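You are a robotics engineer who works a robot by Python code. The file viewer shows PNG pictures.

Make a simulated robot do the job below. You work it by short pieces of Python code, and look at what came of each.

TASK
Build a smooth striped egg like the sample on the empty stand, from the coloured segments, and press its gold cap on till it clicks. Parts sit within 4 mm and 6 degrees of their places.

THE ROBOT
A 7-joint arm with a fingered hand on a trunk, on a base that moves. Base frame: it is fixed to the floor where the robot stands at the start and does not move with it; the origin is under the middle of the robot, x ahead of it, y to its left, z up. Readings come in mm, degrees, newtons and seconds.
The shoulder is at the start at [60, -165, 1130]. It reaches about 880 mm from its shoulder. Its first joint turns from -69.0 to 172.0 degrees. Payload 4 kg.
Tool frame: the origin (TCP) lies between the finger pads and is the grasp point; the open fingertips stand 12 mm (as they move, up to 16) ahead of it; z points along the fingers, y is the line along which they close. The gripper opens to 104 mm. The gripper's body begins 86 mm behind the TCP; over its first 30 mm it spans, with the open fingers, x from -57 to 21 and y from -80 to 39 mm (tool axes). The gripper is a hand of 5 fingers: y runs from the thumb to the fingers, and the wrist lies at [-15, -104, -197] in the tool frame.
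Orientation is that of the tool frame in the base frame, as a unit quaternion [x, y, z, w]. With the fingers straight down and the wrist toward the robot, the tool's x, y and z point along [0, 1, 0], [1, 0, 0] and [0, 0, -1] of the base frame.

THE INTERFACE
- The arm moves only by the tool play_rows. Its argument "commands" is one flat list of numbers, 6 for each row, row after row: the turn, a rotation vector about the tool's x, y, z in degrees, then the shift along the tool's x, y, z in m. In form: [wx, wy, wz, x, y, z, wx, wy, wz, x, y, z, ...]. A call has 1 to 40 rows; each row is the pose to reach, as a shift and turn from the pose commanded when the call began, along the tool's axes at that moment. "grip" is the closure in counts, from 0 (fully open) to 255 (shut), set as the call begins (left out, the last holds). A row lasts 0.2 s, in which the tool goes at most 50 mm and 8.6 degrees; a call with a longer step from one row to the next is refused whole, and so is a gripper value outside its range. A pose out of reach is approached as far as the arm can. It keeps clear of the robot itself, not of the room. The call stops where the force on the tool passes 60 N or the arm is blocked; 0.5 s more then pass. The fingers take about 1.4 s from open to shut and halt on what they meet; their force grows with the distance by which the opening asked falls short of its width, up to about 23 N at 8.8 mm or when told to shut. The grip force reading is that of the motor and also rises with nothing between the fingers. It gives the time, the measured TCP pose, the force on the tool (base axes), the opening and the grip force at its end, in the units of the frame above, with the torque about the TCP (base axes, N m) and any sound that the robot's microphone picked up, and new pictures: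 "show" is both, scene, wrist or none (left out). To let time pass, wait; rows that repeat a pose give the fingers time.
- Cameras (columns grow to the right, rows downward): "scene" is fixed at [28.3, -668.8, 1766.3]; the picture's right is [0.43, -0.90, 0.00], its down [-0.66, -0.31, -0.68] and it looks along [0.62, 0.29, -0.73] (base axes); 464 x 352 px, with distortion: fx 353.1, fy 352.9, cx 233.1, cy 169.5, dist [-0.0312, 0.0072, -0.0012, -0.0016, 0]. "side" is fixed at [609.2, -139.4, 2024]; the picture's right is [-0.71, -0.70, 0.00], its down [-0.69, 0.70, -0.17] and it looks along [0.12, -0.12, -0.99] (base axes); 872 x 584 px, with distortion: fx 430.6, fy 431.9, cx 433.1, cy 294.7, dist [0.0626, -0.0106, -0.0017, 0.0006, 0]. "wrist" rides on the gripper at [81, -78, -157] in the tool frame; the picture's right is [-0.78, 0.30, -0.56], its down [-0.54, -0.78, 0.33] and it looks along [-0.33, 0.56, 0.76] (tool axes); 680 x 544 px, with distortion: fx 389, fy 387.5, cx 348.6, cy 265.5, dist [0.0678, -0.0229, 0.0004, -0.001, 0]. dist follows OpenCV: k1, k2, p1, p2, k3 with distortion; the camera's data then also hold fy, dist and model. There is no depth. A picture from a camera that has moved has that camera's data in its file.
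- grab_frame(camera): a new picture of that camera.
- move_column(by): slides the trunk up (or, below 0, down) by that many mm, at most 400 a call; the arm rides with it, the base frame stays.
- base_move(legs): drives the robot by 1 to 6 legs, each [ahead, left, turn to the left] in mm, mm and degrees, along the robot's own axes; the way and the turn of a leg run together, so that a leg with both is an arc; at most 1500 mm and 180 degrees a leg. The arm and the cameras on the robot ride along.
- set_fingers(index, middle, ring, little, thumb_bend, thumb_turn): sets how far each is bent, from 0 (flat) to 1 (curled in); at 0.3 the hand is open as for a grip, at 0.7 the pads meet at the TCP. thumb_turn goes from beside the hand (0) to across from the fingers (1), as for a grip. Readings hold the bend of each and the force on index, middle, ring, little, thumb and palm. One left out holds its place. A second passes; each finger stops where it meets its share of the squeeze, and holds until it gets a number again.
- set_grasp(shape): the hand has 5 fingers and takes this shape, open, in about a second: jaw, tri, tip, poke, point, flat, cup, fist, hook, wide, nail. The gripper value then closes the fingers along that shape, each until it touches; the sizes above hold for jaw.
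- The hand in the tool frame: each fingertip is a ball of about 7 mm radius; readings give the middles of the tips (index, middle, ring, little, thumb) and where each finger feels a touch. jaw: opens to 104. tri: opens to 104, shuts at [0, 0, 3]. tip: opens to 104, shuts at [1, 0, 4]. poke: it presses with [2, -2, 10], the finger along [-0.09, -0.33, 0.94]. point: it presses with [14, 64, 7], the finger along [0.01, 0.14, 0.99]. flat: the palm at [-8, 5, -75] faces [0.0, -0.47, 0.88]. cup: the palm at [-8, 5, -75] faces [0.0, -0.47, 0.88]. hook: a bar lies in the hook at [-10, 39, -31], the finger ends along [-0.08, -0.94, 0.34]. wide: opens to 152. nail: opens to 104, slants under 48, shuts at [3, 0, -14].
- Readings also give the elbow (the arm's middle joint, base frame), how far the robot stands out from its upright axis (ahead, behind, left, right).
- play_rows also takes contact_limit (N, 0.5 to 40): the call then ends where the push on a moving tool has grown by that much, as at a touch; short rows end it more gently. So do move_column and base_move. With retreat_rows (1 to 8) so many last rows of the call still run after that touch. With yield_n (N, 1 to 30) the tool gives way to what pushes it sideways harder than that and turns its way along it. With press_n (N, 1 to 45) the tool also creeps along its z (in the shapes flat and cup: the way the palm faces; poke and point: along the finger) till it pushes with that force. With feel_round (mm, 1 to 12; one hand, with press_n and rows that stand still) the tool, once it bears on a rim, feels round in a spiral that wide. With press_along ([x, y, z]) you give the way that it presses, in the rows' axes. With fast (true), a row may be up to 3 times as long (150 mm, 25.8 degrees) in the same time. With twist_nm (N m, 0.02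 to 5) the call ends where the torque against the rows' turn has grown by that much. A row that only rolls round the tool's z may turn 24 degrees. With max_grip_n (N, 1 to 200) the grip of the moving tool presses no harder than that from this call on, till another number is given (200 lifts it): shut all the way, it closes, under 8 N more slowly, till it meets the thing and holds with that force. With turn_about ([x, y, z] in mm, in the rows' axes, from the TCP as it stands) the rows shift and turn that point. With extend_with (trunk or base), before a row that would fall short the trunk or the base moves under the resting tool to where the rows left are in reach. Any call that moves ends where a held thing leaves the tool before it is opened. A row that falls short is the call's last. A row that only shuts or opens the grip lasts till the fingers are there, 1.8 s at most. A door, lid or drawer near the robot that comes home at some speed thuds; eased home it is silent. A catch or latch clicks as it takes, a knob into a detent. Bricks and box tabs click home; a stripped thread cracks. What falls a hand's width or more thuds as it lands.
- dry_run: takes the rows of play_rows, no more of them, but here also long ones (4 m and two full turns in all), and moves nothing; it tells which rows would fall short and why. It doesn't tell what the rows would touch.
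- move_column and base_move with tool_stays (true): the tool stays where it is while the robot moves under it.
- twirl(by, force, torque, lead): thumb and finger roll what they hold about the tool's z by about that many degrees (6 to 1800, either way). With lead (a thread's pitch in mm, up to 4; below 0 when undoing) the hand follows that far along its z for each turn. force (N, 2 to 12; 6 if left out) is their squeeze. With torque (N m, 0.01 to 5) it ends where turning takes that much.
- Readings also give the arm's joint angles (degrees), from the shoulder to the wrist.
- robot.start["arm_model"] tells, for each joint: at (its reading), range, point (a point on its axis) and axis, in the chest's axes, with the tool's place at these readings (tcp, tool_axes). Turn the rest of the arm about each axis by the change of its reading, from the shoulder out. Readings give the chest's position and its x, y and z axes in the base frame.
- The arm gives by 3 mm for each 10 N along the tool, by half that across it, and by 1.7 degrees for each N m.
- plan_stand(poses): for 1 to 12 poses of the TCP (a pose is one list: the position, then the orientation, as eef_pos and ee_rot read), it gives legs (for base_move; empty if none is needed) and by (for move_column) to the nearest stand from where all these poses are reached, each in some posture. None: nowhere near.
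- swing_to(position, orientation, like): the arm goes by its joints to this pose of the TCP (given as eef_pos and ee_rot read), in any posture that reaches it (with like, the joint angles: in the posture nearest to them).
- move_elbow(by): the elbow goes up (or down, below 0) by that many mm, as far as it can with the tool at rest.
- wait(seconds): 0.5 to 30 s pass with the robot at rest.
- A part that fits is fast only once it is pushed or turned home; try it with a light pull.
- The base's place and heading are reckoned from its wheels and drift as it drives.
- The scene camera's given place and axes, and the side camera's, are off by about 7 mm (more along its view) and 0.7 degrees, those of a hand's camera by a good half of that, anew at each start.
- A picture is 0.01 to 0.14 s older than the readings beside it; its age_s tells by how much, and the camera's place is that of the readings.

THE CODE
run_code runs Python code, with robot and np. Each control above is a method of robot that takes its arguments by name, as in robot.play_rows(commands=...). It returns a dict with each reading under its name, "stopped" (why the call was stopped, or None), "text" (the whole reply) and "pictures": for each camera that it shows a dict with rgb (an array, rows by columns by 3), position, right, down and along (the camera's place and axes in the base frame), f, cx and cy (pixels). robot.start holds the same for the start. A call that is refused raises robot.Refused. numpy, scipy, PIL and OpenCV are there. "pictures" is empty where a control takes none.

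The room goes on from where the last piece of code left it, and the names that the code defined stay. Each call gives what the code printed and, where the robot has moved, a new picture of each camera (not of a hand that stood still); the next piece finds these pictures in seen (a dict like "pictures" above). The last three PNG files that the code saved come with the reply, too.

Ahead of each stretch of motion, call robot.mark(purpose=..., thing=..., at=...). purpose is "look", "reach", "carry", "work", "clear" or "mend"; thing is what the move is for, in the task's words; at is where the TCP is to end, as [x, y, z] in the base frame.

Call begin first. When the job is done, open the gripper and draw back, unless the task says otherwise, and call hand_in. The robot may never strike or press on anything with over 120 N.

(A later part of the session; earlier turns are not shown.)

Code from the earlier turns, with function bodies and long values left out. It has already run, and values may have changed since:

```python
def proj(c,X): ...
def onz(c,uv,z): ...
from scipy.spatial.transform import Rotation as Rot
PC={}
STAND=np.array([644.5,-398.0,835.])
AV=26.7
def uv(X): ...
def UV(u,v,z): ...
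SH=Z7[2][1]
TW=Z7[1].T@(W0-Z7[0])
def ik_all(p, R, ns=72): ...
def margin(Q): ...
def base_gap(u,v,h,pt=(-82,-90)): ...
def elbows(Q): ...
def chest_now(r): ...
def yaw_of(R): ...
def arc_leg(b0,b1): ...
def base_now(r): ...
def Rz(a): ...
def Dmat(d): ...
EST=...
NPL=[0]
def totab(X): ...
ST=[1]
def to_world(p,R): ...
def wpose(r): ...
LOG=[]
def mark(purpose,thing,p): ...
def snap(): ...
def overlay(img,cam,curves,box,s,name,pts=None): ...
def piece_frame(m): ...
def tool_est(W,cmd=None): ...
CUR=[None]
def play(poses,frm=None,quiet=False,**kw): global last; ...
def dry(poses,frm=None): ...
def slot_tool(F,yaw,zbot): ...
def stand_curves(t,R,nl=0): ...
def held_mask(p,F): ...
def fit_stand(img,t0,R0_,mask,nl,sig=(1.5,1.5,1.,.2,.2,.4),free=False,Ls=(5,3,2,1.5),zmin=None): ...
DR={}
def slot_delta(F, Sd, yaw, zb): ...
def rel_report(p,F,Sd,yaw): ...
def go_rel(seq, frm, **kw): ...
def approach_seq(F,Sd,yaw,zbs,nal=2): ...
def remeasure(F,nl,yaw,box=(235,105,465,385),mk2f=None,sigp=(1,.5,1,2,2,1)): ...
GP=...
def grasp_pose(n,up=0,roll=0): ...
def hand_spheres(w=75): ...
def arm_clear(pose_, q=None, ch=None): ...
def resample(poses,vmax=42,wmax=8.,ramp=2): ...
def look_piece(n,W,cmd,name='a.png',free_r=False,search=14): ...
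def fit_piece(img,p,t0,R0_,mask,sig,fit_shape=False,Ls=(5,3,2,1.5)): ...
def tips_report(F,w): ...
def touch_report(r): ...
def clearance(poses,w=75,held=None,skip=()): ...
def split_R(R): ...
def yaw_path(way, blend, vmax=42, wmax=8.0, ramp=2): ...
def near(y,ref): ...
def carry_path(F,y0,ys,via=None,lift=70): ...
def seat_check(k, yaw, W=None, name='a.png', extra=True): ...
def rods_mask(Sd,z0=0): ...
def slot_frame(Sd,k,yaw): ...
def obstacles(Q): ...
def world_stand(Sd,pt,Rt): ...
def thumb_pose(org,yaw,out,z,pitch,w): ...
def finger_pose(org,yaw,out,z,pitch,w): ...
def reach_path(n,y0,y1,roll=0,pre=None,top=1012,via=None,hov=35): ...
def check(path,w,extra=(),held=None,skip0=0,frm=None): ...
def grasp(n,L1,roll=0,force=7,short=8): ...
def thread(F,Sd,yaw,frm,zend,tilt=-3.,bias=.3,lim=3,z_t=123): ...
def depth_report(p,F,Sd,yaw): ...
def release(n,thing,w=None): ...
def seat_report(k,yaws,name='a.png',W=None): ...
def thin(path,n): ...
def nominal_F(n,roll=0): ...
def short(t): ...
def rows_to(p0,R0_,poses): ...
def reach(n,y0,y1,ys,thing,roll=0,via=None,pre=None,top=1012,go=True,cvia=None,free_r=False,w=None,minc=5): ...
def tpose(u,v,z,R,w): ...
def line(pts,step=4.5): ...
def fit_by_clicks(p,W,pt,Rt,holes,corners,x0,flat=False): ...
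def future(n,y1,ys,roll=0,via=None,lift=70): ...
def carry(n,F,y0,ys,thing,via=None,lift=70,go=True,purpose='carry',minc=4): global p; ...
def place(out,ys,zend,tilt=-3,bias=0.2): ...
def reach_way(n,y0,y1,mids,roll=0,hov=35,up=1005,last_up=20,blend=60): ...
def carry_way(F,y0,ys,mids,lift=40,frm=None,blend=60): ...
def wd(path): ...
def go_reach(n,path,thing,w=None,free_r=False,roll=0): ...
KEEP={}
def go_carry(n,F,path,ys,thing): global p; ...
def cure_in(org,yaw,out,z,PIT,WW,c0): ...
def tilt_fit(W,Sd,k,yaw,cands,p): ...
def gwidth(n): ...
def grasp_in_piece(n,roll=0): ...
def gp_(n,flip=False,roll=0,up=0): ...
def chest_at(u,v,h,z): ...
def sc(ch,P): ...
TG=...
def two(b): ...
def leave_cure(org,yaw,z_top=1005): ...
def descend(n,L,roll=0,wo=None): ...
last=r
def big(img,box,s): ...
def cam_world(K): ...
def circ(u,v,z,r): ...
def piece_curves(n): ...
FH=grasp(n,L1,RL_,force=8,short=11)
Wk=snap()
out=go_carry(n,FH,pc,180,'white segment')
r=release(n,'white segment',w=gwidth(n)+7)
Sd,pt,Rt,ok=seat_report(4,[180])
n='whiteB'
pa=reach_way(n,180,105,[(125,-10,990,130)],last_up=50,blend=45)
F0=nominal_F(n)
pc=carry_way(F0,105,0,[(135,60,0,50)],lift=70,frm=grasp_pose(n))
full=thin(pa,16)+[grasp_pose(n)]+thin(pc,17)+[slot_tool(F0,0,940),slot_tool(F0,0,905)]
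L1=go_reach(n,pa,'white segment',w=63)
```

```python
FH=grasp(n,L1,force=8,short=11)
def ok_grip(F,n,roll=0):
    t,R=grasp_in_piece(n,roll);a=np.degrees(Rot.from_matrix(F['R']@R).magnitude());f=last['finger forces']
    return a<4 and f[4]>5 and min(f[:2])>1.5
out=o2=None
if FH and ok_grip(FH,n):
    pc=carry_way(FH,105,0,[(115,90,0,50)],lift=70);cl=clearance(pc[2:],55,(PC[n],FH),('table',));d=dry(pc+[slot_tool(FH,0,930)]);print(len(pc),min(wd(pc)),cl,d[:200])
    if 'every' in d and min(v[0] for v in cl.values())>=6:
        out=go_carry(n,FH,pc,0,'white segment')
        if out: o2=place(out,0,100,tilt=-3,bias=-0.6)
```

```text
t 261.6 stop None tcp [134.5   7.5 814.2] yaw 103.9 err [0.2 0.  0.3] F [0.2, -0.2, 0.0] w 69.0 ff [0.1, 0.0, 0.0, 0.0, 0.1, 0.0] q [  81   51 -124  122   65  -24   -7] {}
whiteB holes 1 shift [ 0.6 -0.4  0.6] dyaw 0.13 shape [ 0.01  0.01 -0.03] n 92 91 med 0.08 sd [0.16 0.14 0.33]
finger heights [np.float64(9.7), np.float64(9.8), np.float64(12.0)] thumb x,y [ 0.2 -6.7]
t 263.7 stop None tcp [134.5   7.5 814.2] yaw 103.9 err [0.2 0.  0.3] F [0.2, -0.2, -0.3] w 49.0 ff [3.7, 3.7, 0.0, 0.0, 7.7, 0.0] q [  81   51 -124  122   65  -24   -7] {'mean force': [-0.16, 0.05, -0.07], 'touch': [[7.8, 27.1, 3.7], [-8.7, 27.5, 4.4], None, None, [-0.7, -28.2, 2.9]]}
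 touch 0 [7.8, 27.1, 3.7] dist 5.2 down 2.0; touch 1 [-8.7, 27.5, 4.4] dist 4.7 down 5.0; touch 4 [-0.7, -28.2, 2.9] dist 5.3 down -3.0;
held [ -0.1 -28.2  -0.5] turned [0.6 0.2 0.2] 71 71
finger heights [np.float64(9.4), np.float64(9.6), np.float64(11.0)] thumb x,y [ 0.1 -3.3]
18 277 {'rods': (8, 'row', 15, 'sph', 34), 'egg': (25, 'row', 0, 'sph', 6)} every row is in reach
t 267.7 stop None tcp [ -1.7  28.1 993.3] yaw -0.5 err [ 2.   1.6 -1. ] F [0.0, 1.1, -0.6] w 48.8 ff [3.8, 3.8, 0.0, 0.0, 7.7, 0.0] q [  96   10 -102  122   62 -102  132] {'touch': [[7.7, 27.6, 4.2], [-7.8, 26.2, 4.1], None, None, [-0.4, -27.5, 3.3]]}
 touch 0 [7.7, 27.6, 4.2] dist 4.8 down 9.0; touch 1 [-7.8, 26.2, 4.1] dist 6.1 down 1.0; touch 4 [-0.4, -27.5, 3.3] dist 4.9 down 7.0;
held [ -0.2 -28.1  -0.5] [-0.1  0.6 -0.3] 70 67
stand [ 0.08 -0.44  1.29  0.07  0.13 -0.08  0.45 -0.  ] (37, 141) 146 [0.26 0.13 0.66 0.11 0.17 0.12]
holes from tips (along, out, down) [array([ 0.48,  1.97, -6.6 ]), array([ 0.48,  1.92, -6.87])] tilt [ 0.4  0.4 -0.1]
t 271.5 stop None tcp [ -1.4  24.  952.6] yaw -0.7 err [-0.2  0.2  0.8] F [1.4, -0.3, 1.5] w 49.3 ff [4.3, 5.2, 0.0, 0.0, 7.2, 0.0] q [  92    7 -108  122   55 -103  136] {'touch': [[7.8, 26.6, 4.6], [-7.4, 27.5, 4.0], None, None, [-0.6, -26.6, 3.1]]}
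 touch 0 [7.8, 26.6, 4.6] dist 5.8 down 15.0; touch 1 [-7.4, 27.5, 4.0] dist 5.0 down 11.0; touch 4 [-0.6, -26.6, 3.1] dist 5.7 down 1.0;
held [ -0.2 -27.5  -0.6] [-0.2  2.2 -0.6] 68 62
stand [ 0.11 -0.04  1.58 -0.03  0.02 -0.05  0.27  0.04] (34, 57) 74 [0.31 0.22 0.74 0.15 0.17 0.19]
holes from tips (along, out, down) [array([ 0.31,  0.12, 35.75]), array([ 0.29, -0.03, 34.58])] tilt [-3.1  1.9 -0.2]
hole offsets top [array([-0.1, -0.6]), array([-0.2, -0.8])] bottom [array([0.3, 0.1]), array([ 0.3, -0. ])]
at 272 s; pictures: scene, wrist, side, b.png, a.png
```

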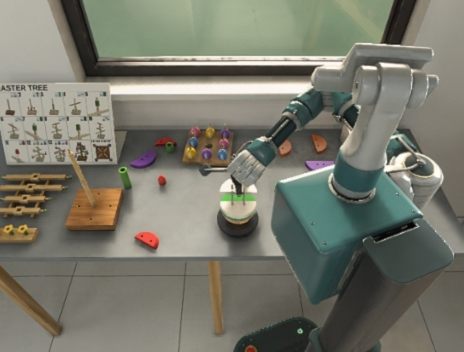

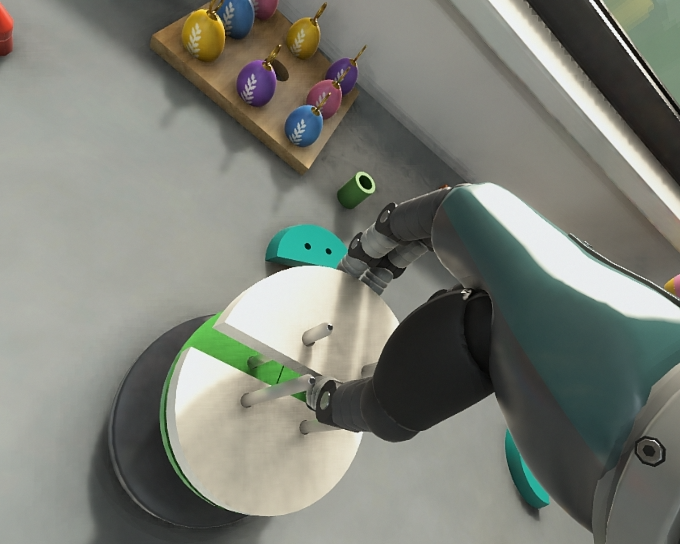

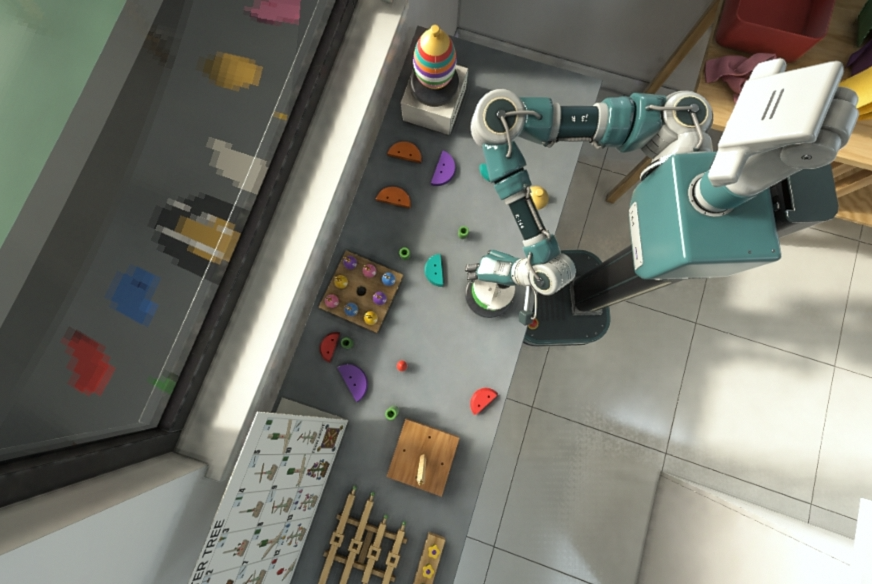

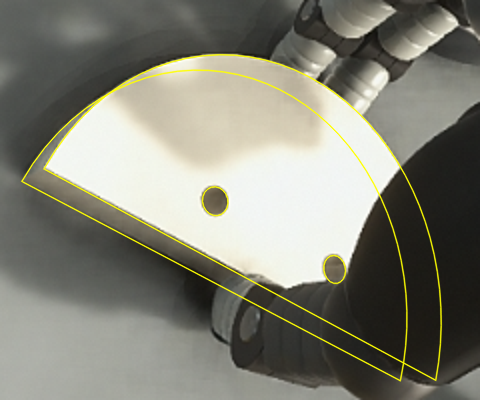

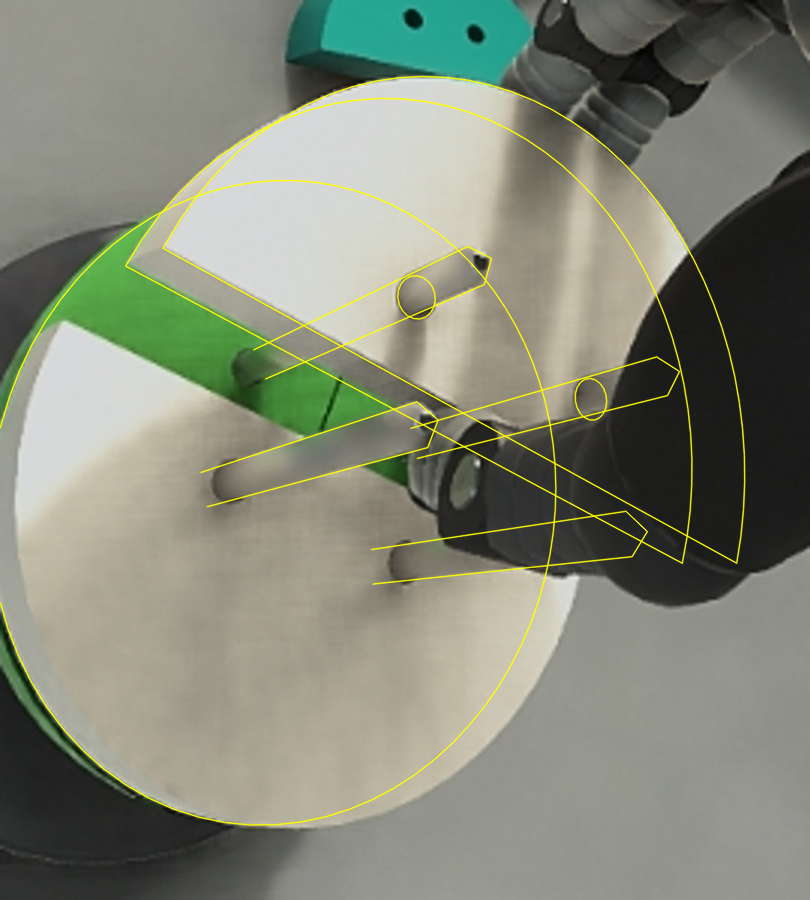

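```python
r=release(n,'white segment',w=gwidth(n)+7);print(r.get('sound'));touch_report(r)
Wk=snap();Sd,pt,Rt,ok=seat_report(4,[0,180],W=Wk);print(ok,NPL)
big(Wk['rgb'],(100,280,400,544),4).save('b.png')
```

```text
t 273.2 stop None tcp [ -1.4  23.9 952.6] yaw -0.7 err [-0.3  0.1  0.8] F [-0.1, 0.0, 0.2] w 62.2 ff [0.0, 0.1, 0.0, 0.0, 0.0, 0.1] q [  92    7 -108  122   55 -103  136] {'mean force': [0.59, -0.06, -0.03]}
None

slot 0 inliers seated/caught [73, 14] top middle [ 0.5 -0.4  0.3] tilt [-0.4 -0.3  0.1]
slot 180 inliers seated/caught [90, 42] top middle [ 0.4 -0.   0.3] tilt [ 0.7 -0.  -0.2]
True [10]
at 273 s; pictures: scene, wrist, side, a.png, b.png
```

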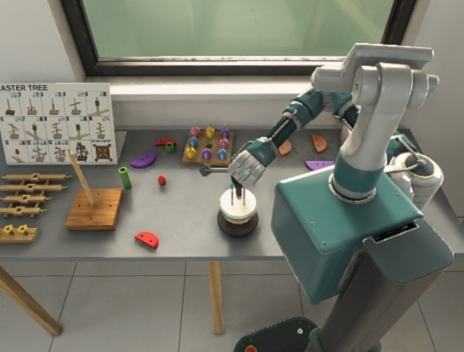

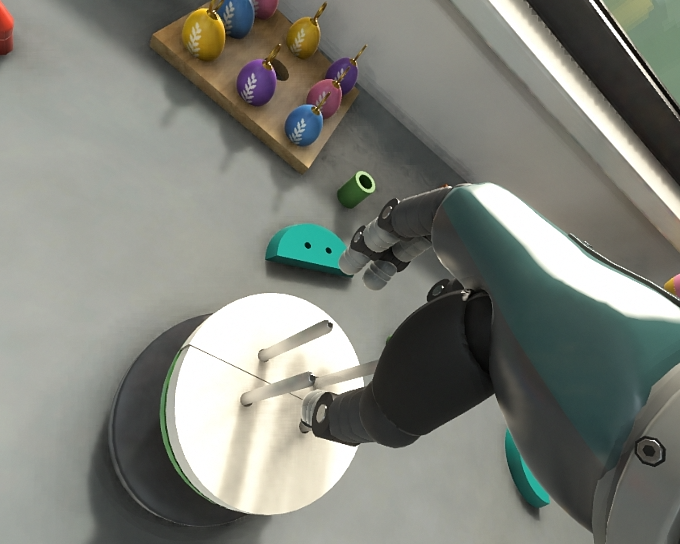

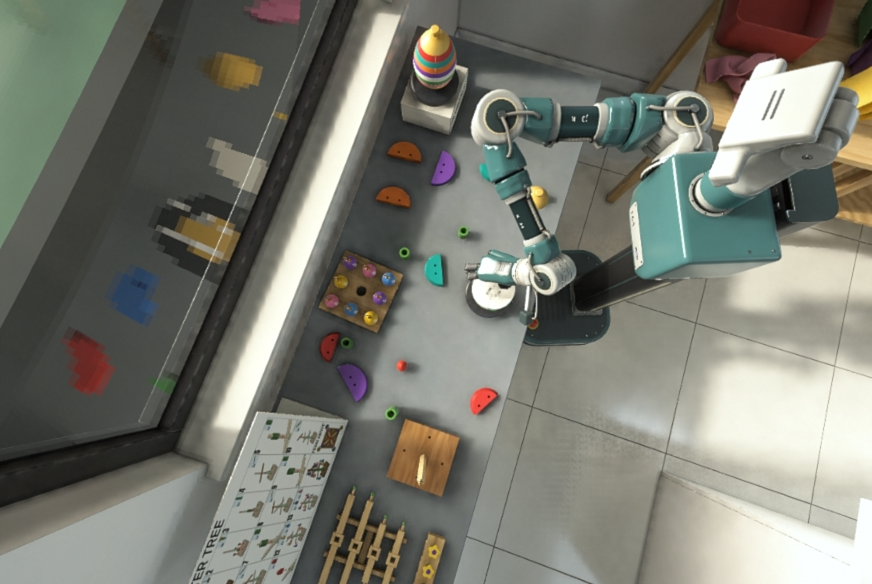

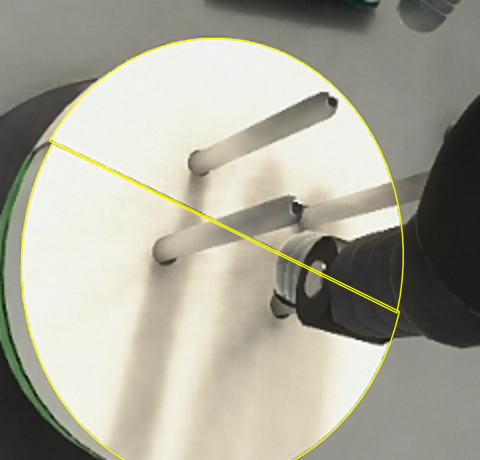

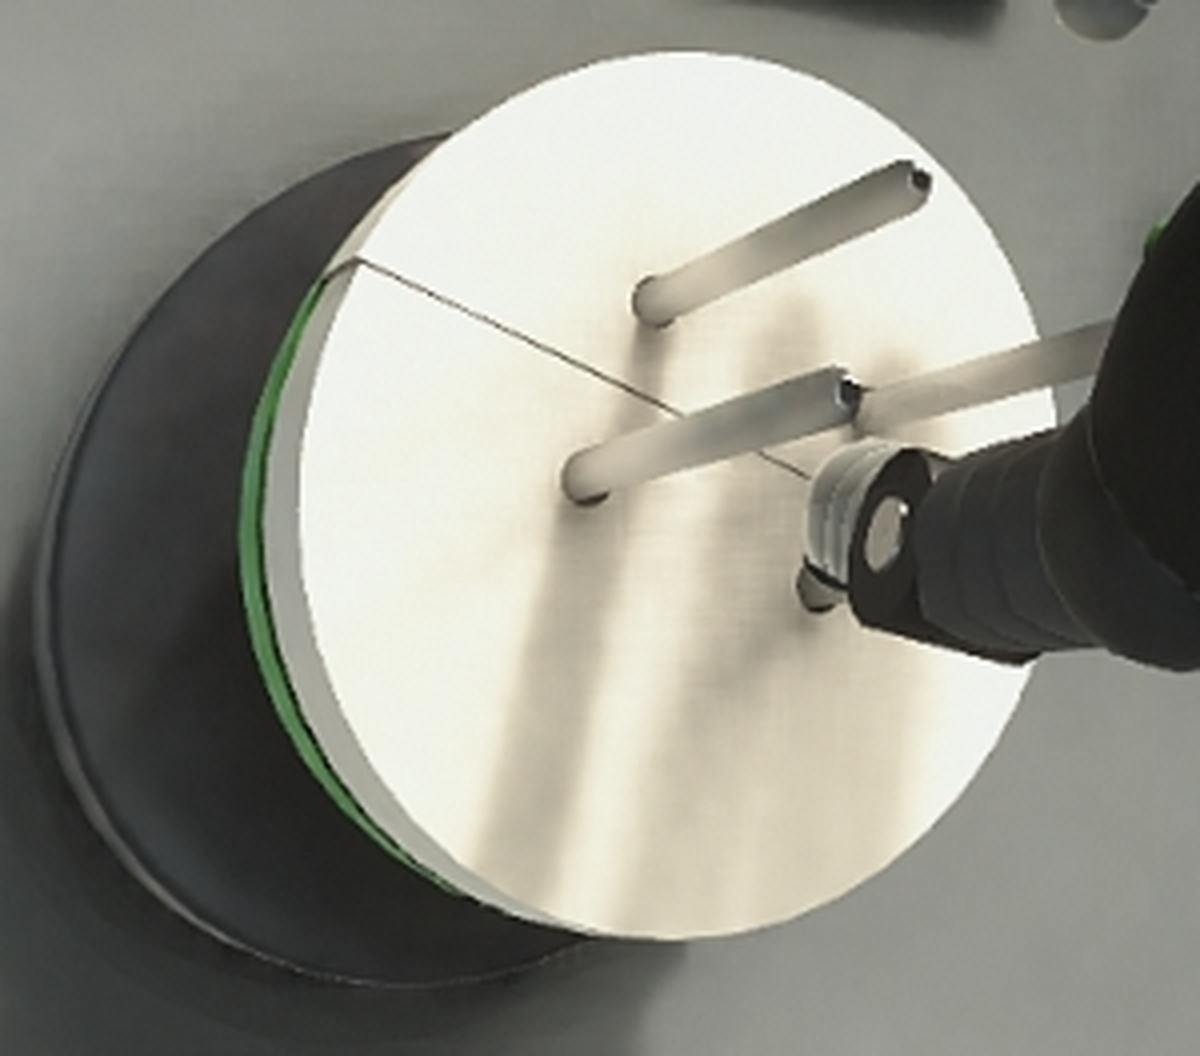

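```python
GP['purple']=(13.2,10.3)
TG['pB']=gp_('purpleB');TG['pBh']=gp_('purpleB',up=60);TG['pBr']=gp_('purpleB',roll=6)
def sc2(ch,P):
    Q=ik_all(ch[1].T@(P[0]-ch[0]),ch[1].T@P[1],36)
    if len(Q): Q=Q[(Q[:,5]<0)&(Q[:,2]<0)]
    if not len(Q): return -99,None
    m=np.minimum(margin(Q),Q[:,3]-12);E=elbows(Q);Ew=E@ch[1].T+ch[0];m[(Ew[:,2]<1000)|(np.hypot(E[:,0],E[:,1])<230)]=-50
    return int(m.max()),Q[m.argmax()].round().astype(int).tolist()
R2=[]
for h in(-30,-15,0,15,30,45,60):
  for u in range(-560,-60,50):
    v=-230
    while base_gap(u,v,h)<30: v-=10
    for vv in {v,v-60}:
      for z in(1130,1230):
        c_=chest_at(u,vv,h,z);s,q=sc2(c_,TG['pB'])
        if s>5: R2.append((s,(u,vv,h,z),q,{k:sc(c_,TG[k]) for k in('s90','l90','s270','l270')}))
R2.sort(key=lambda a:-a[0]);print(len(R2))
for a in R2[:8]: print(a)
print();R2.sort(key=lambda a:-a[1][0])
for a in R2[:12]: print(a)
print(uv([0,0,0]),clearance([TG['pB']],68,skip=('table',)))
```

```text
41
(20, (-560, -290, 60, 1130), [-31, 125, -55, 91, 141, -58, 151], {'s90': -6, 'l90': -5, 's270': 19, 'l270': 0})
(16, (-560, -230, 60, 1130), [-34, 131, -59, 105, 144, -47, 152], {'s90': -8, 'l90': -6, 's270': 5, 'l270': 9})
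(14, (-360, -230, 45, 1130), [104, 67, -130, 98, 108, -100, -157], {'s90': 14, 'l90': 20, 's270': -1, 'l270': -4})
(14, (-560, -290, 60, 1230), [-51, 113, -36, 82, 135, -55, 157], {'s90': -4, 'l90': -1, 's270': 7, 'l270': -2})
(14, (-510, -290, 60, 1130), [-34, 126, -47, 93, 140, -61, 158], {'s90': -5, 'l90': -8, 's270': 8, 'l270': 4})
(13, (-360, -230, 45, 1230), [67, 65, -98, 89, 95, -98, -159], {'s90': 25, 'l90': 27, 's270': -4, 'l270': -1})
(13, (-510, -230, 60, 1130), [-35, 133, -51, 107, 143, -50, 159], {'s90': -11, 'l90': -10, 's270': 16, 'l270': 0})
(13, (-460, -290, 60, 1130), [-44, 133, -40, 93, 150, -60, 156], {'s90': -2, 'l90': -2, 's270': 6, 'l270': 17})

(9, (-310, -280, 45, 1130), [95, 58, -121, 82, 109, -103, -163], {'s90': 8, 'l90': 13, 's270': -9, 'l270': -8})
(7, (-310, -280, 45, 1230), [60, 55, -82, 72, 89, -108, -165], {'s90': 15, 'l90': 21, 's270': -8, 'l270': -5})
(14, (-360, -230, 45, 1130), [104, 67, -130, 98, 108, -100, -157], {'s90': 14, 'l90': 20, 's270': -1, 'l270': -4})
(13, (-360, -230, 45, 1230), [67, 65, -98, 89, 95, -98, -159], {'s90': 25, 'l90': 27, 's270': -4, 'l270': -1})
(12, (-360, -230, 30, 1130), [97, 46, -122, 89, 110, -101, -159], {'s90': 3, 'l90': 6, 's270': -10, 'l270': -10})
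(11, (-360, -230, 30, 1230), [75, 44, -106, 80, 96, -100, -161], {'s90': 8, 'l90': 16, 's270': -9, 'l270': -6})
(9, (-360, -330, 60, 1130), [-55, 137, -24, 80, 155, -72, 160], {'s90': 3, 'l90': 8, 's270': 11, 'l270': 9})
(8, (-360, -230, 15, 1130), [94, 24, -119, 78, 111, -103, -164], {'s90': 11, 'l90': 7, 's270': -7, 'l270': -10})
(7, (-360, -270, 60, 1130), [-24, 97, -4, 95, 105, -100, -165], {'s90': 0, 'l90': 3, 's270': 7, 'l270': 4})
(6, (-360, -230, 15, 1230), [71, 24, -98, 68, 88, -108, -166], {'s90': 7, 'l90': 15, 's270': -10, 'l270': -7})
(6, (-360, -290, 45, 1130), [88, 66, -109, 84, 101, -109, -166], {'s90': 12, 'l90': 18, 's270': 0, 'l270': 0})
(6, (-360, -270, 60, 1230), [7, 77, -31, 86, 87, -104, -166], {'s90': 5, 'l90': 17, 's270': 4, 'l270': 7})
[-645.14790716 -396.94889833] {'poster': (-66, 'row', 0, 'sph', 19)}
at 273 s; pictures: none, as the robot has not moved
```

```python
n='purpleB';PC[n]['flip']=True;PC[n]['gp']=(12.4,13.2)
P=grasp_pose(n);print(totab(P[0]),yaw_of(P[1]),totab(P[0]+P[1]@TW),clearance([P,grasp_pose(n,35)],68,skip=('table',)))
b_now=np.array(base_now(last));ch=to_world(*chest_now(last));bw=np.r_[totab(ch[0])[:2],np.degrees(np.arctan2(ch[1][1,0],ch[1][0,0]))-AV];print(b_now,bw)
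R3=[];F0=nominal_F(n)
for h in range(10,70,5):
  for u in range(40,220,10):
    for v in range(-420,-220,10):
      g=base_gap(u,v,h)
      if g<35: continue
      c_=chest_at(u,v,h,1229);d=np.linalg.norm(P[0]+P[1]@TW-c_[0]-c_[1]@SH)
      if d<640: R3.append((round(np.hypot(u-bw[0],v-bw[1])+3*abs(h-bw[2])),u,v,h,round(g),round(d)))
R3.sort()
for a in R3[:10]+[a for a in R3 if a[4]>=60][:4]:
    c_=chest_at(*a[1:4],1229);print(a,sc2(c_,P),{k:sc(c_,TG[k]) for k in('s90','l90','s270','l270','pA','s0','l0','oA','oB','tA','tB')})
```

```text
[-342.21472113  277.75038169  815.54996998] 48.03564002152109 [-253.87647569  218.54255455 1012.33952581] {}
[ 190.75274565 -335.14486424   20.2       ] [ 199.80631324 -327.87678935   19.9023882 ]
(130, 160, -290, 45, 51, 638) (25, [78, 8, -116, 37, 76, -33, 46]) {'s90': -5, 'l90': -2, 's270': 16, 'l270': 18, 'pA': 23, 's0': -3, 'l0': 0, 'oA': 20, 'oB': 13, 'tA': 14, 'tB': 18}
(131, 170, -300, 50, 66, 638) (25, [79, 13, -119, 38, 80, -31, 46]) {'s90': -4, 'l90': -2, 's270': 16, 'l270': 18, 'pA': 20, 's0': -3, 'l0': 0, 'oA': 23, 'oB': 12, 'tA': 13, 'tB': 18}
(132, 150, -300, 45, 51, 636) (26, [78, 10, -117, 38, 77, -32, 45]) {'s90': -5, 'l90': -2, 's270': 15, 'l270': 17, 'pA': 20, 's0': -4, 'l0': -1, 'oA': 22, 'oB': 14, 'tA': 14, 'tB': 18}
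(132, 180, -310, 55, 79, 638) (25, [77, 19, -112, 38, 76, -32, 44]) {'s90': -4, 'l90': -2, 's270': 16, 'l270': 18, 'pA': 14, 's0': -4, 'l0': -1, 'oA': 23, 'oB': 12, 'tA': 11, 'tB': 18}
(133, 180, -290, 50, 67, 640) (24, [78, 11, -118, 36, 80, -32, 46]) {'s90': -4, 'l90': -2, 's270': 17, 'l270': 19, 'pA': 23, 's0': -2, 'l0': 0, 'oA': 21, 'oB': 11, 'tA': 12, 'tB': 17}
(133, 190, -320, 60, 89, 638) (25, [52, 8, -1, 37, 2, -52, 7]) {'s90': -4, 'l90': -1, 's270': 15, 'l270': 17, 'pA': 15, 's0': -4, 'l0': -1, 'oA': 15, 'oB': 15, 'tA': 9, 'tB': 18}
(134, 160, -310, 50, 65, 636) (26, [79, 14, -120, 39, 81, -30, 45]) {'s90': -4, 'l90': -2, 's270': 15, 'l270': 17, 'pA': 20, 's0': -4, 'l0': -2, 'oA': 25, 'oB': 14, 'tA': 14, 'tB': 18}
(135, 130, -300, 40, 35, 635) (27, [77, 6, -114, 39, 75, -33, 44]) {'s90': -4, 'l90': -2, 's270': 15, 'l270': 17, 'pA': 19, 's0': -5, 'l0': -2, 'oA': 25, 'oB': 13, 'tA': 15, 'tB': 18}
(135, 190, -300, 55, 81, 640) (24, [79, 16, -122, 36, 84, -30, 46]) {'s90': -4, 'l90': -1, 's270': 17, 'l270': 19, 'pA': 17, 's0': -2, 'l0': 0, 'oA': 21, 'oB': 11, 'tA': 11, 'tB': 18}
(136, 170, -320, 55, 76, 636) (26, [51, 4, 0, 39, 0, -53, 5]) {'s90': -4, 'l90': -1, 's270': 15, 'l270': 17, 'pA': 12, 's0': -5, 'l0': -2, 'oA': 25, 'oB': 14, 'tA': 12, 'tB': 18}
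(131, 170, -300, 50, 66, 638) (25, [79, 13, -119, 38, 80, -31, 46]) {'s90': -4, 'l90': -2, 's270': 16, 'l270': 18, 'pA': 20, 's0': -3, 'l0': 0, 'oA': 23, 'oB': 12, 'tA': 13, 'tB': 18}
(132, 180, -310, 55, 79, 638) (25, [77, 19, -112, 38, 76, -32, 44]) {'s90': -4, 'l90': -2, 's270': 16, 'l270': 18, 'pA': 14, 's0': -4, 'l0': -1, 'oA': 23, 'oB': 12, 'tA': 11, 'tB': 18}
(133, 180, -290, 50, 67, 640) (24, [78, 11, -118, 36, 80, -32, 46]) {'s90': -4, 'l90': -2, 's270': 17, 'l270': 19, 'pA': 23, 's0': -2, 'l0': 0, 'oA': 21, 'oB': 11, 'tA': 12, 'tB': 17}
(133, 190, -320, 60, 89, 638) (25, [52, 8, -1, 37, 2, -52, 7]) {'s90': -4, 'l90': -1, 's270': 15, 'l270': 17, 'pA': 15, 's0': -4, 'l0': -1, 'oA': 15, 'oB': 15, 'tA': 9, 'tB': 18}
at 273 s; pictures: none, as the robot has not moved
```

```python
B_HOME=bw.copy();B_P=np.array([178,-308,55.])
leg=arc_leg(B_HOME,B_P);print(leg,[round(base_gap(*(B_HOME+(B_P-B_HOME)*a))) for a in np.linspace(0,1,8)])
p0,R_=CUR[0];a,ta=split_R(R_)
pa=yaw_path([(p0,a,ta),(np.r_[p0[:2],1010],a,ta),(UV(15,130,1012),10,ta)],[16]);print(len(pa),clearance(pa[1:],62,skip=('table',)),dry(pa)[:40])
mark('reach','purple segment',grasp_pose(n)[0])
r=play(pa)
r=robot.base_move(legs=[leg]);last=r;LOG.append(r);CUR[0]=None
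def base_w():
    ch=to_world(*chest_now(last));return np.r_[totab(ch[0])[:2],np.degrees(np.arctan2(ch[1][1,0],ch[1][0,0]))-AV]
print(r['time'],r['stopped'],base_w(),totab(wpose(last)[0]),yaw_of(wpose(last)[1]))
```

```text
[29.49877534738746, 5.307217512728617, 35.09761179864488] [61, 69, 77, 82, 85, 84, 82, 76]
6 {'rods': (11, 'row', 0, 'sph', 2)} every row is in reach
t 274.9 stop None tcp [  17.5  129.3 1011.7] yaw 9.8 err [ 0.5 -2.6 -0.3] F [-1.1, -0.1, 0.2] w 62.2 ff [0.0, 0.1, 0.1, 0.0, 0.1, 0.1] q [ 100   24 -105  119   55  -88  109] {}
277.1 None [ 176.50556252 -307.06537383   55.30782256] [-238.37565566  -41.43249785 1012.        ] 45.243805626133906
at 277 s; pictures: scene, wrist, side
```

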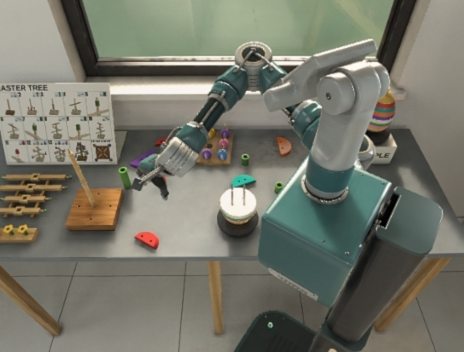

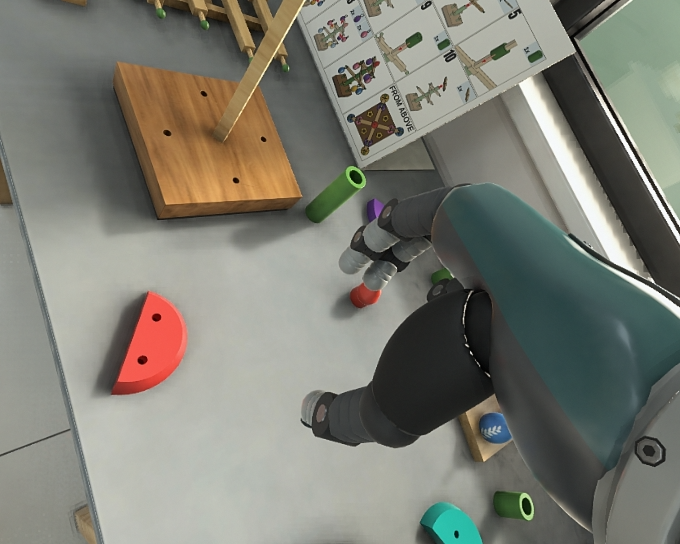

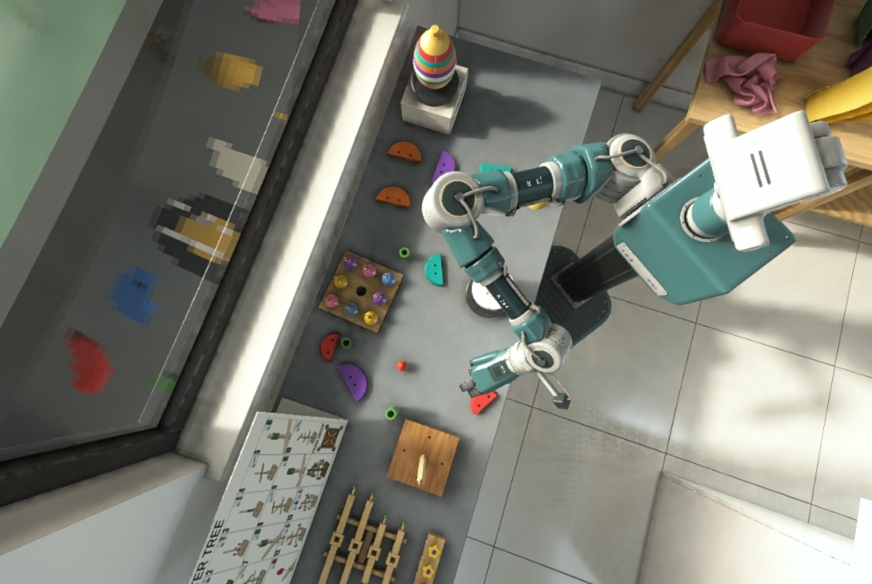

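```python
Wk=snap();K=(Wk,)+tool_est(Wk);cw=cam_world(K)
def holes_w(n):
    p=PC[n];R=piece_frame(p['m']);return np.array([p['c']+R@[s*p['half'],p['off'],0] for s in(-1,1)])
for m_ in('redB','tealB'): print(m_,proj(cw,holes_w(m_)).round(1).tolist())
overlay(Wk['rgb'],cw,piece_curves('redB')+piece_curves('tealB')+piece_curves('purpleB')+[circ(-387,154,890,12),circ(35,263,838,14)],(60,140,560,544),2,'a.png')
p0,R_=wpose(last);a,ta=split_R(R_);pg,Rg=grasp_pose(n,35);b,tb=split_R(Rg)
pa=yaw_path([(p0,a,ta),(UV(-310,190,930),b,tb),(pg+[0,0,35],b,tb),(pg,b,tb)],[50,18])
print(len(pa),clearance(pa+[grasp_pose(n)],68,skip=('table',)),dry(pa+[grasp_pose(n)])[:200],arm_clear(grasp_pose(n)))
```

```text
redB [[150.7, 360.7], [164.8, 318.8]]
tealB [[472.9, 556.7], [459.5, 539.9]]
12 {} every row is in reach [(1027, 6, 'rods'), (1034, 23, 'rods'), (1056, 62, 'rods'), (1084, 71, 'rods'), (1120, 109, 'tray'), (1153, 109, 'tray'), (1183, 109, 'tray')]
at 277 s; pictures: scene, wrist, side, a.png
```

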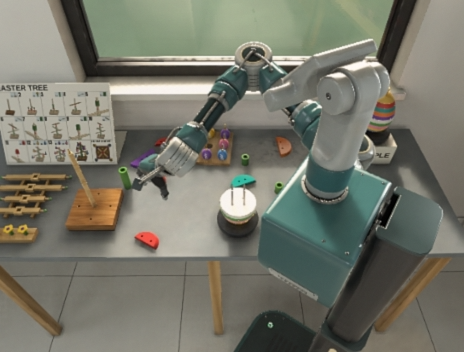

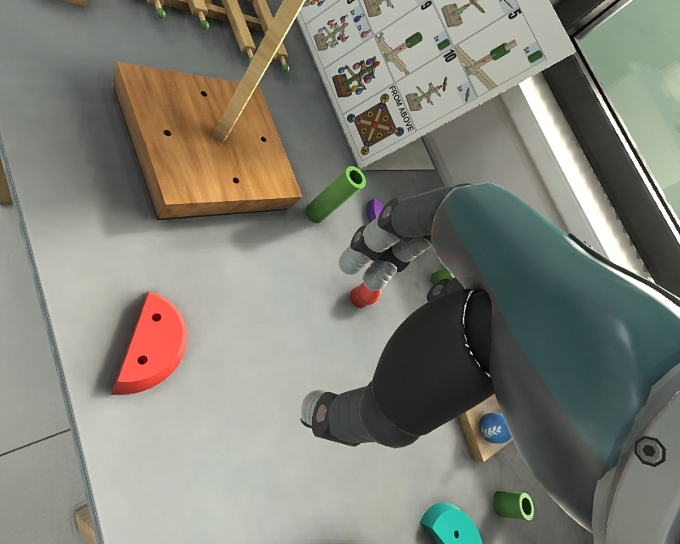

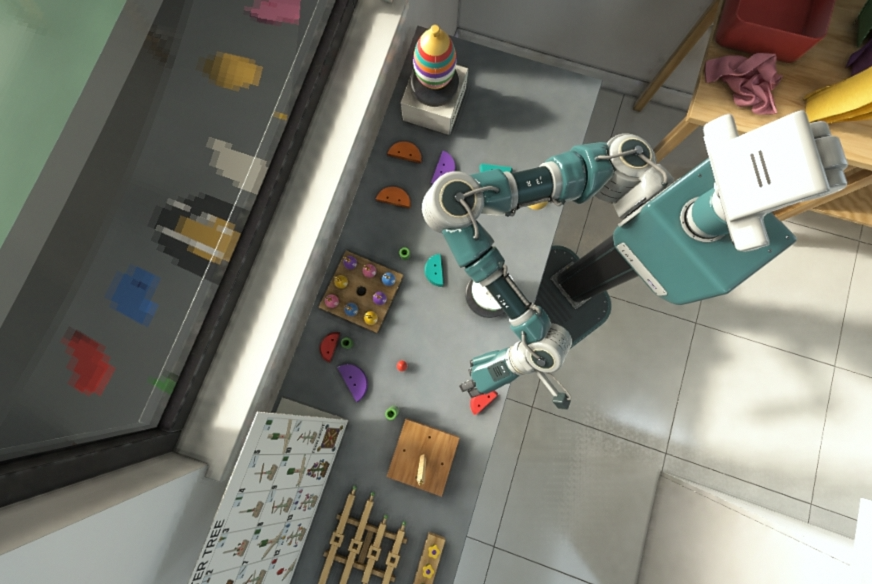

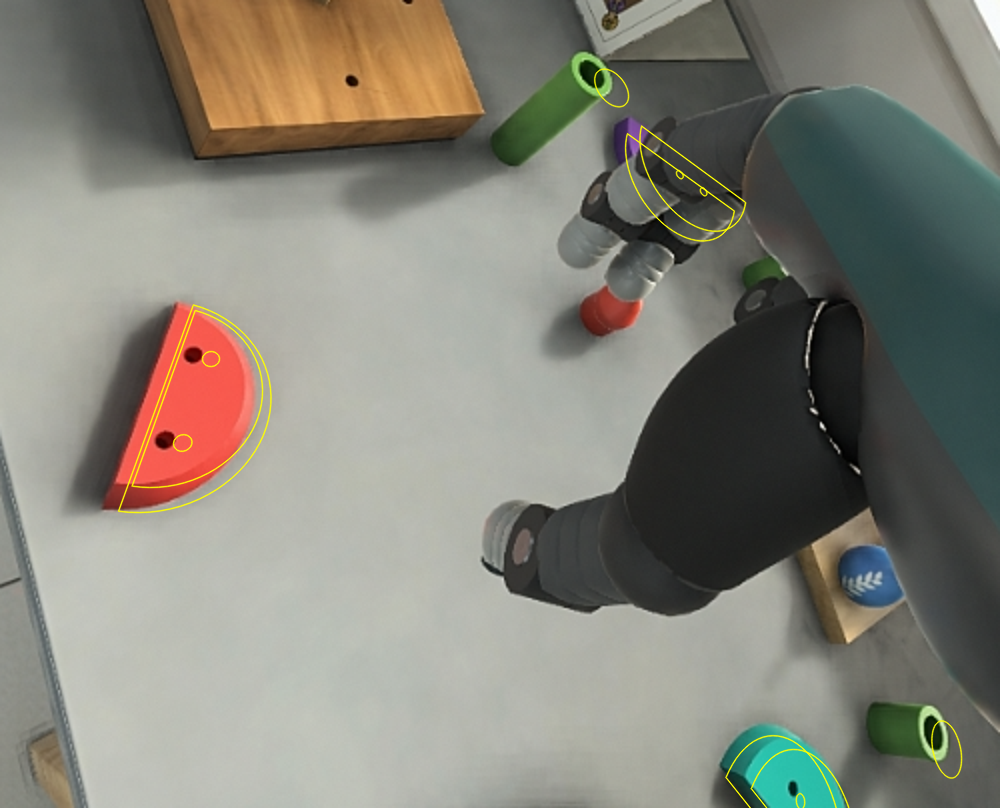

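```python
def set_corr(A,B):
    # A: points as now reckoned in the world, B: where they truly are; starts a new stand id
    A=np.array(A)[:,:2];B=np.array(B)[:,:2];a=A-A.mean(0);b=B-B.mean(0)
    th=np.arctan2((a[:,0]*b[:,1]-a[:,1]*b[:,0]).sum(),(a*b).sum());Rc_=Rz(np.degrees(th));tc=np.r_[B.mean(0),0]-Rc_@np.r_[A.mean(0),0]
    D,t=Dmat(EST['D'][ST[0]]);D2=Rc_@D;t2=Rc_@t+tc;d=np.r_[(t2-(STAND-D2@STAND))[:2],np.degrees(np.arctan2(D2[1,0],D2[0,0]))]
    ST[0]=max(EST['D'])+1;EST['D'][ST[0]]=d
    if CUR[0]: CUR[0]=(Rc_@CUR[0][0]+tc,Rc_@CUR[0][1])
    print('D',d.round(2),'resid',(A@Rc_[:2,:2].T+tc[:2]-B).round(1).tolist())
B_=[*holes_w('redB'),holes_w('tealB')[1],UV(-387,154,890),UV(35,263,838)];px=[(142.3,360),(156.3,317.5),(456.5,534.5),(355.7,177.3),(527,506.5)]
A_=[onz(cw,q,b[2])[0] for q,b in zip(px,B_)]
set_corr(A_[:3]+A_[4:],B_[:3]+B_[4:]);print(base_w())
p0,R_=wpose(last);a,ta=split_R(R_);pg,Rg=grasp_pose(n,35);b,tb=split_R(Rg)
pa=yaw_path([(p0,a,ta),(UV(-310,190,930),b,tb),(pg+[0,0,35],b,tb),(pg,b,tb)],[50,18])
cl=clearance(pa+[grasp_pose(n)],68,skip=('table',));d=dry(pa+[grasp_pose(n)]);print(cl,d[:100])
if 'every' in d and not cl: L1=go_reach(n,pa,'purple segment',w=gwidth(n)+14,free_r=True);print(PC[n]['dr'])
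```

```text
Traceback (most recent call last):
  File "code136", line 10, in <module>
    A_=[onz(cw,q,b[2])[0] for q,b in zip(px,B_)]
        ~~~^^^^^^^^^^^
  File "code2", line 17, in onz
    d=ray(c,uv); t=(z-c['position'][2])/d[:,2]
  File "code2", line 6, in ray
    n=cv2.undistortPointsIter(uv,K(c),np.array(c['dist'],float),None,None,(3,50,1e-9)).reshape(-1,2)
                                 ~^^^
TypeError: 'tuple' object is not callable
at 277 s; pictures: none, as the robot has not moved
```

```python
Kk=K
def K(c): return np.array([[c['f'],0,c['cx']],[0,c.get('fy',c['f']),c['cy']],[0,0,1.]])
import types,dis,builtins
def gl(code):
    s={i.argval for i in dis.get_instructions(code) if i.opname=='LOAD_GLOBAL'}
    for c in code.co_consts:
        if isinstance(c,types.CodeType): s|=gl(c)
    return s
U={}
for k_,f_ in list(globals().items()):
    if isinstance(f_,types.FunctionType) and f_.__code__.co_filename.startswith('code'):
        for g_ in gl(f_.__code__):
            if not hasattr(builtins,g_) and not callable(globals().get(g_)) and not isinstance(globals().get(g_),types.ModuleType): U.setdefault(g_,[]).append(k_)
print({k:(v[:4]) for k,v in U.items()})
```

```text
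{'STAND': ['f', 'uv', 'UV', 'Dmat'], 'ev': ['uv', 'UV', 'line_vz'], 'eu': ['uv', 'UV', 'line_vz'], 'P': ['col', 'bundle'], 'C': ['col', 'loc', 'topl', 'bundle'], 'PC': ['loc', 'topl', 'pickp', 'holes_of'], 'ZT': ['loc', 'topl'], 'q0': ['fk'], 'AX': ['fk'], 'T0': ['fk'], 'AP': ['fk'], 'R0': ['fk'], 'SH': ['ik_all', 'elbows', 'arm_clear'], 'RF': ['ik_all'], 'TW': ['ik_all', 'arm_clear', 'wd', 'sc'], 'LIM': ['margin'], 'AV': ['Rtool', 'chest', 'yaw_of', 'sweep'], 'PITCH': ['Rtool'], 'last': ['emulate', 'sweep', 'rows_w', 'dry'], 'robot': ['emulate', 'sweep', 'dry', 'play'], 'EST': ['wcam', 'bundle', 'find_holes', 'to_odo'], 'names': ['bundle', 'find_holes'], 'TIPOBS': ['bundle'], 'FIX': ['bundle'], 'bad': ['bundle'], 'CTn': ['bundle', 'tool_from_cam', 'CTt'], 'HM': ['bundle', 'find_holes', 'holes_px'], 'VIEWS': ['bundle'], 'GONE': ['find_holes', 'ob0', 'carry', 'go_carry'], 'HANDMASK': ['find_holes'], 'RAD': ['obstacles', 'stand_curves', 'fit_stand', 'ob0'], 'RODS': ['obstacles', 'stand_curves', 'fit_stand', 'rods_mask'], 'NPL': ['obstacles', 'ob0', 'release'], 'ST': ['to_odo', 'to_world', 'set_corr'], 'CUR': ['dry', 'play', 'remeasure', 'carry_path'], 'KEYS': ['play'], 'LOG': ['play'], 'TZ': ['look_piece', 'grasp_pose', 'fit_by_clicks'], 'nrm': ['stand_pose'], 'pt': ['stand_pose'], 'RL': ['stand_curves', 'fit_stand', 'rel_report', 'rods_mask'], 'RR': ['stand_curves', 'fit_stand', 'rods_mask'], 'CUPR': ['stand_curves', 'fit_stand'], 'DR': ['fit_stand'], 'p': ['remeasure', 'thread', 'carry', 'place'], 'GP': ['gwidth', 'grasp_in_piece'], 'SILL': ['ob0'], 'HOV': ['carry_path', 'carry_way'], 'layers': ['seat_check', 'seat_report'], 'Sh': ['wd'], 'n1': ['two'], 'B': ['two'], 'n2': ['two']}
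at 277 s; pictures: none, as the robot has not moved
```

```python
def wd(path):
    ch=to_world(*chest_now(last));s=ch[0]+ch[1]@SH;return [int(np.linalg.norm(p_+R_@TW-s)) for p_,R_ in path]
A_=[onz(cw,q,b[2])[0] for q,b in zip(px,B_)]
set_corr(A_[:3]+A_[4:],B_[:3]+B_[4:]);print(base_w())
p0,R_=wpose(last);a,ta=split_R(R_);pg,Rg=grasp_pose(n,35);b,tb=split_R(Rg)
pa=yaw_path([(p0,a,ta),(UV(-310,190,930),b,tb),(pg+[0,0,35],b,tb),(pg,b,tb)],[50,18])
cl=clearance(pa+[grasp_pose(n)],68,skip=('table',));d=dry(pa+[grasp_pose(n)]);print(cl,d[:100],wd([grasp_pose(n)]))
if 'every' in d and not cl: L1=go_reach(n,pa,'purple segment',w=gwidth(n)+14,free_r=True);print(PC[n]['dr'])
```

```text
D [12.88 -8.94 -1.08] resid [[1.1, -0.3], [1.0, -0.3], [1.1, -0.3], [-3.3, 0.8]]
[ 176.44506416 -307.43204136   54.46012604]
{} every row is in reach [635]
t 280.5 stop None tcp [-339.7  277.5  851. ] yaw 48.0 err [ 0.9 -2.3  0.5] F [0.0, -0.7, 0.5] w 67.1 ff [0.0, 0.1, 0.0, 0.0, 0.0, 0.1] q [  80   23 -107   47   68  -39   49] {}
elbow [  37.  135. 1169.]
purpleB holes 2 shift [ 1.1 -0.7 -0.6] dyaw 1.18 shape [-0.14  0.02 -0.01] n 116 113 med 0.08 sd [0.22 0.27 0.52]
-0.13691296443693354
at 280 s; pictures: scene, wrist, side, c.png
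```

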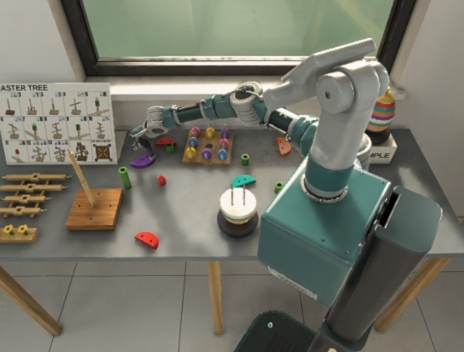

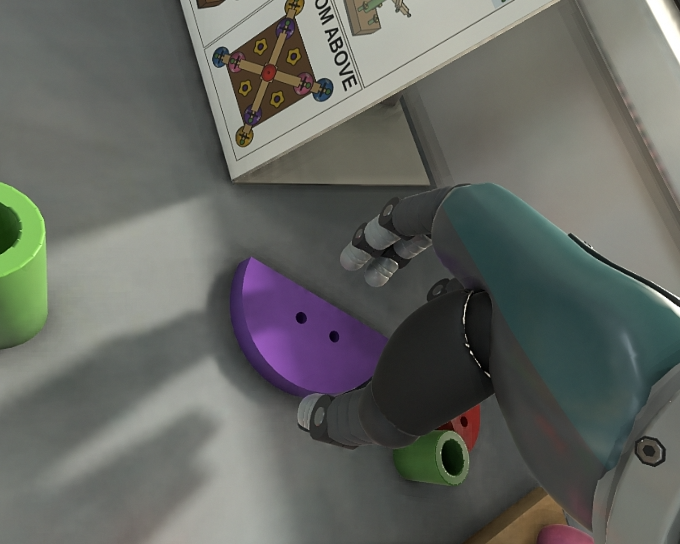

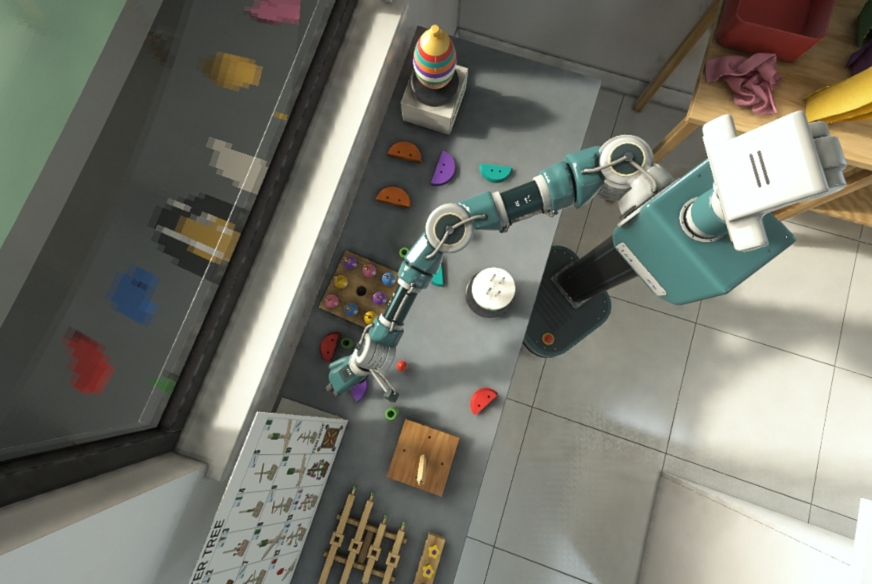

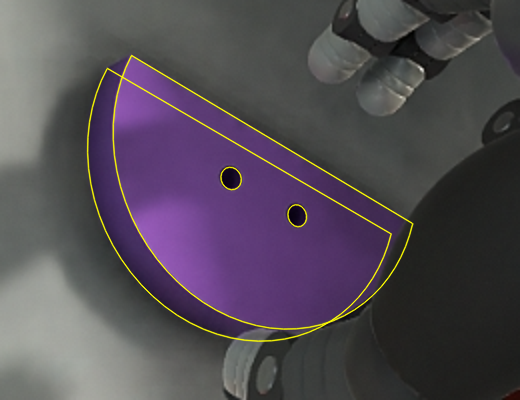

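```python
Wk=snap();KEEP['purpleB_hov']=(Wk,)+tool_est(Wk,CUR[0])
PC['purpleA']['dr']=PC[n]['dr'];DR[6]=PC[n]['dr'];PC[n]['gp']=(12.7,13.8)
FH=grasp(n,L1,force=10,short=12)
Wk=snap();KEEP['purpleB_low']=(Wk,)+tool_est(Wk,CUR[0])
if FH: print([(FH['R'].T@(np.array(t)-FH['t'])).round(1) for t in last['fingertips']])
```

```text
t 282.8 stop None tcp [-341.2  280.4  816. ] yaw 49.0 err [1.2 1.1 0.5] F [-0.6, -0.9, 0.2] w 67.1 ff [0.0, 0.0, 0.1, 0.1, 0.0, 0.0] q [  75   20 -106   39   71  -35   43] {}
purpleB holes 2 shift [ 0.7 -0.8 -0.2] dyaw -0.0 shape [-0.01  0.01 -0.02] n 100 99 med 0.08 sd [0.16 0.2  0.33]
finger heights [np.float64(12.6), np.float64(12.8), np.float64(14.0)] thumb x,y [-0.3 60. ]
t 284.8 stop None tcp [-341.3  280.5  816.2] yaw 49.0 err [1.1 1.8 0.8] F [0.2, -0.8, 0.2] w 48.1 ff [5.0, 4.8, 0.1, 0.0, 9.5, 0.1] q [  75   20 -106   39   71  -35   43] {'mean force': [0.19, 0.39, -0.02], 'touch': [[9.6, 25.7, 4.0], [-8.2, 26.7, 4.2], None, None, [0.1, -27.0, 5.0]]}
 touch 0 [9.6, 25.7, 4.0] dist 5.5 down 4.0; touch 1 [-8.2, 26.7, 4.2] dist 5.3 down 3.0; touch 4 [0.1, -27.0, 5.0] dist 5.0 down 24.0;
held [-0.3 26.7  2.1] turned [ 0.2 -0.1 -0.8] 78 77
finger heights [np.float64(12.3), np.float64(12.6), np.float64(14.0)] thumb x,y [-1.2 57.7]
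[array([-8.9, -4.5,  1.6]), array([ 8. , -5.2,  1.8]), array([ 24.3,  32.1, -67.4]), array([ 34.6,  32.7, -72.5]), array([-1. , 58.3,  0.5])]
at 285 s; pictures: scene, wrist, side, b.png
```

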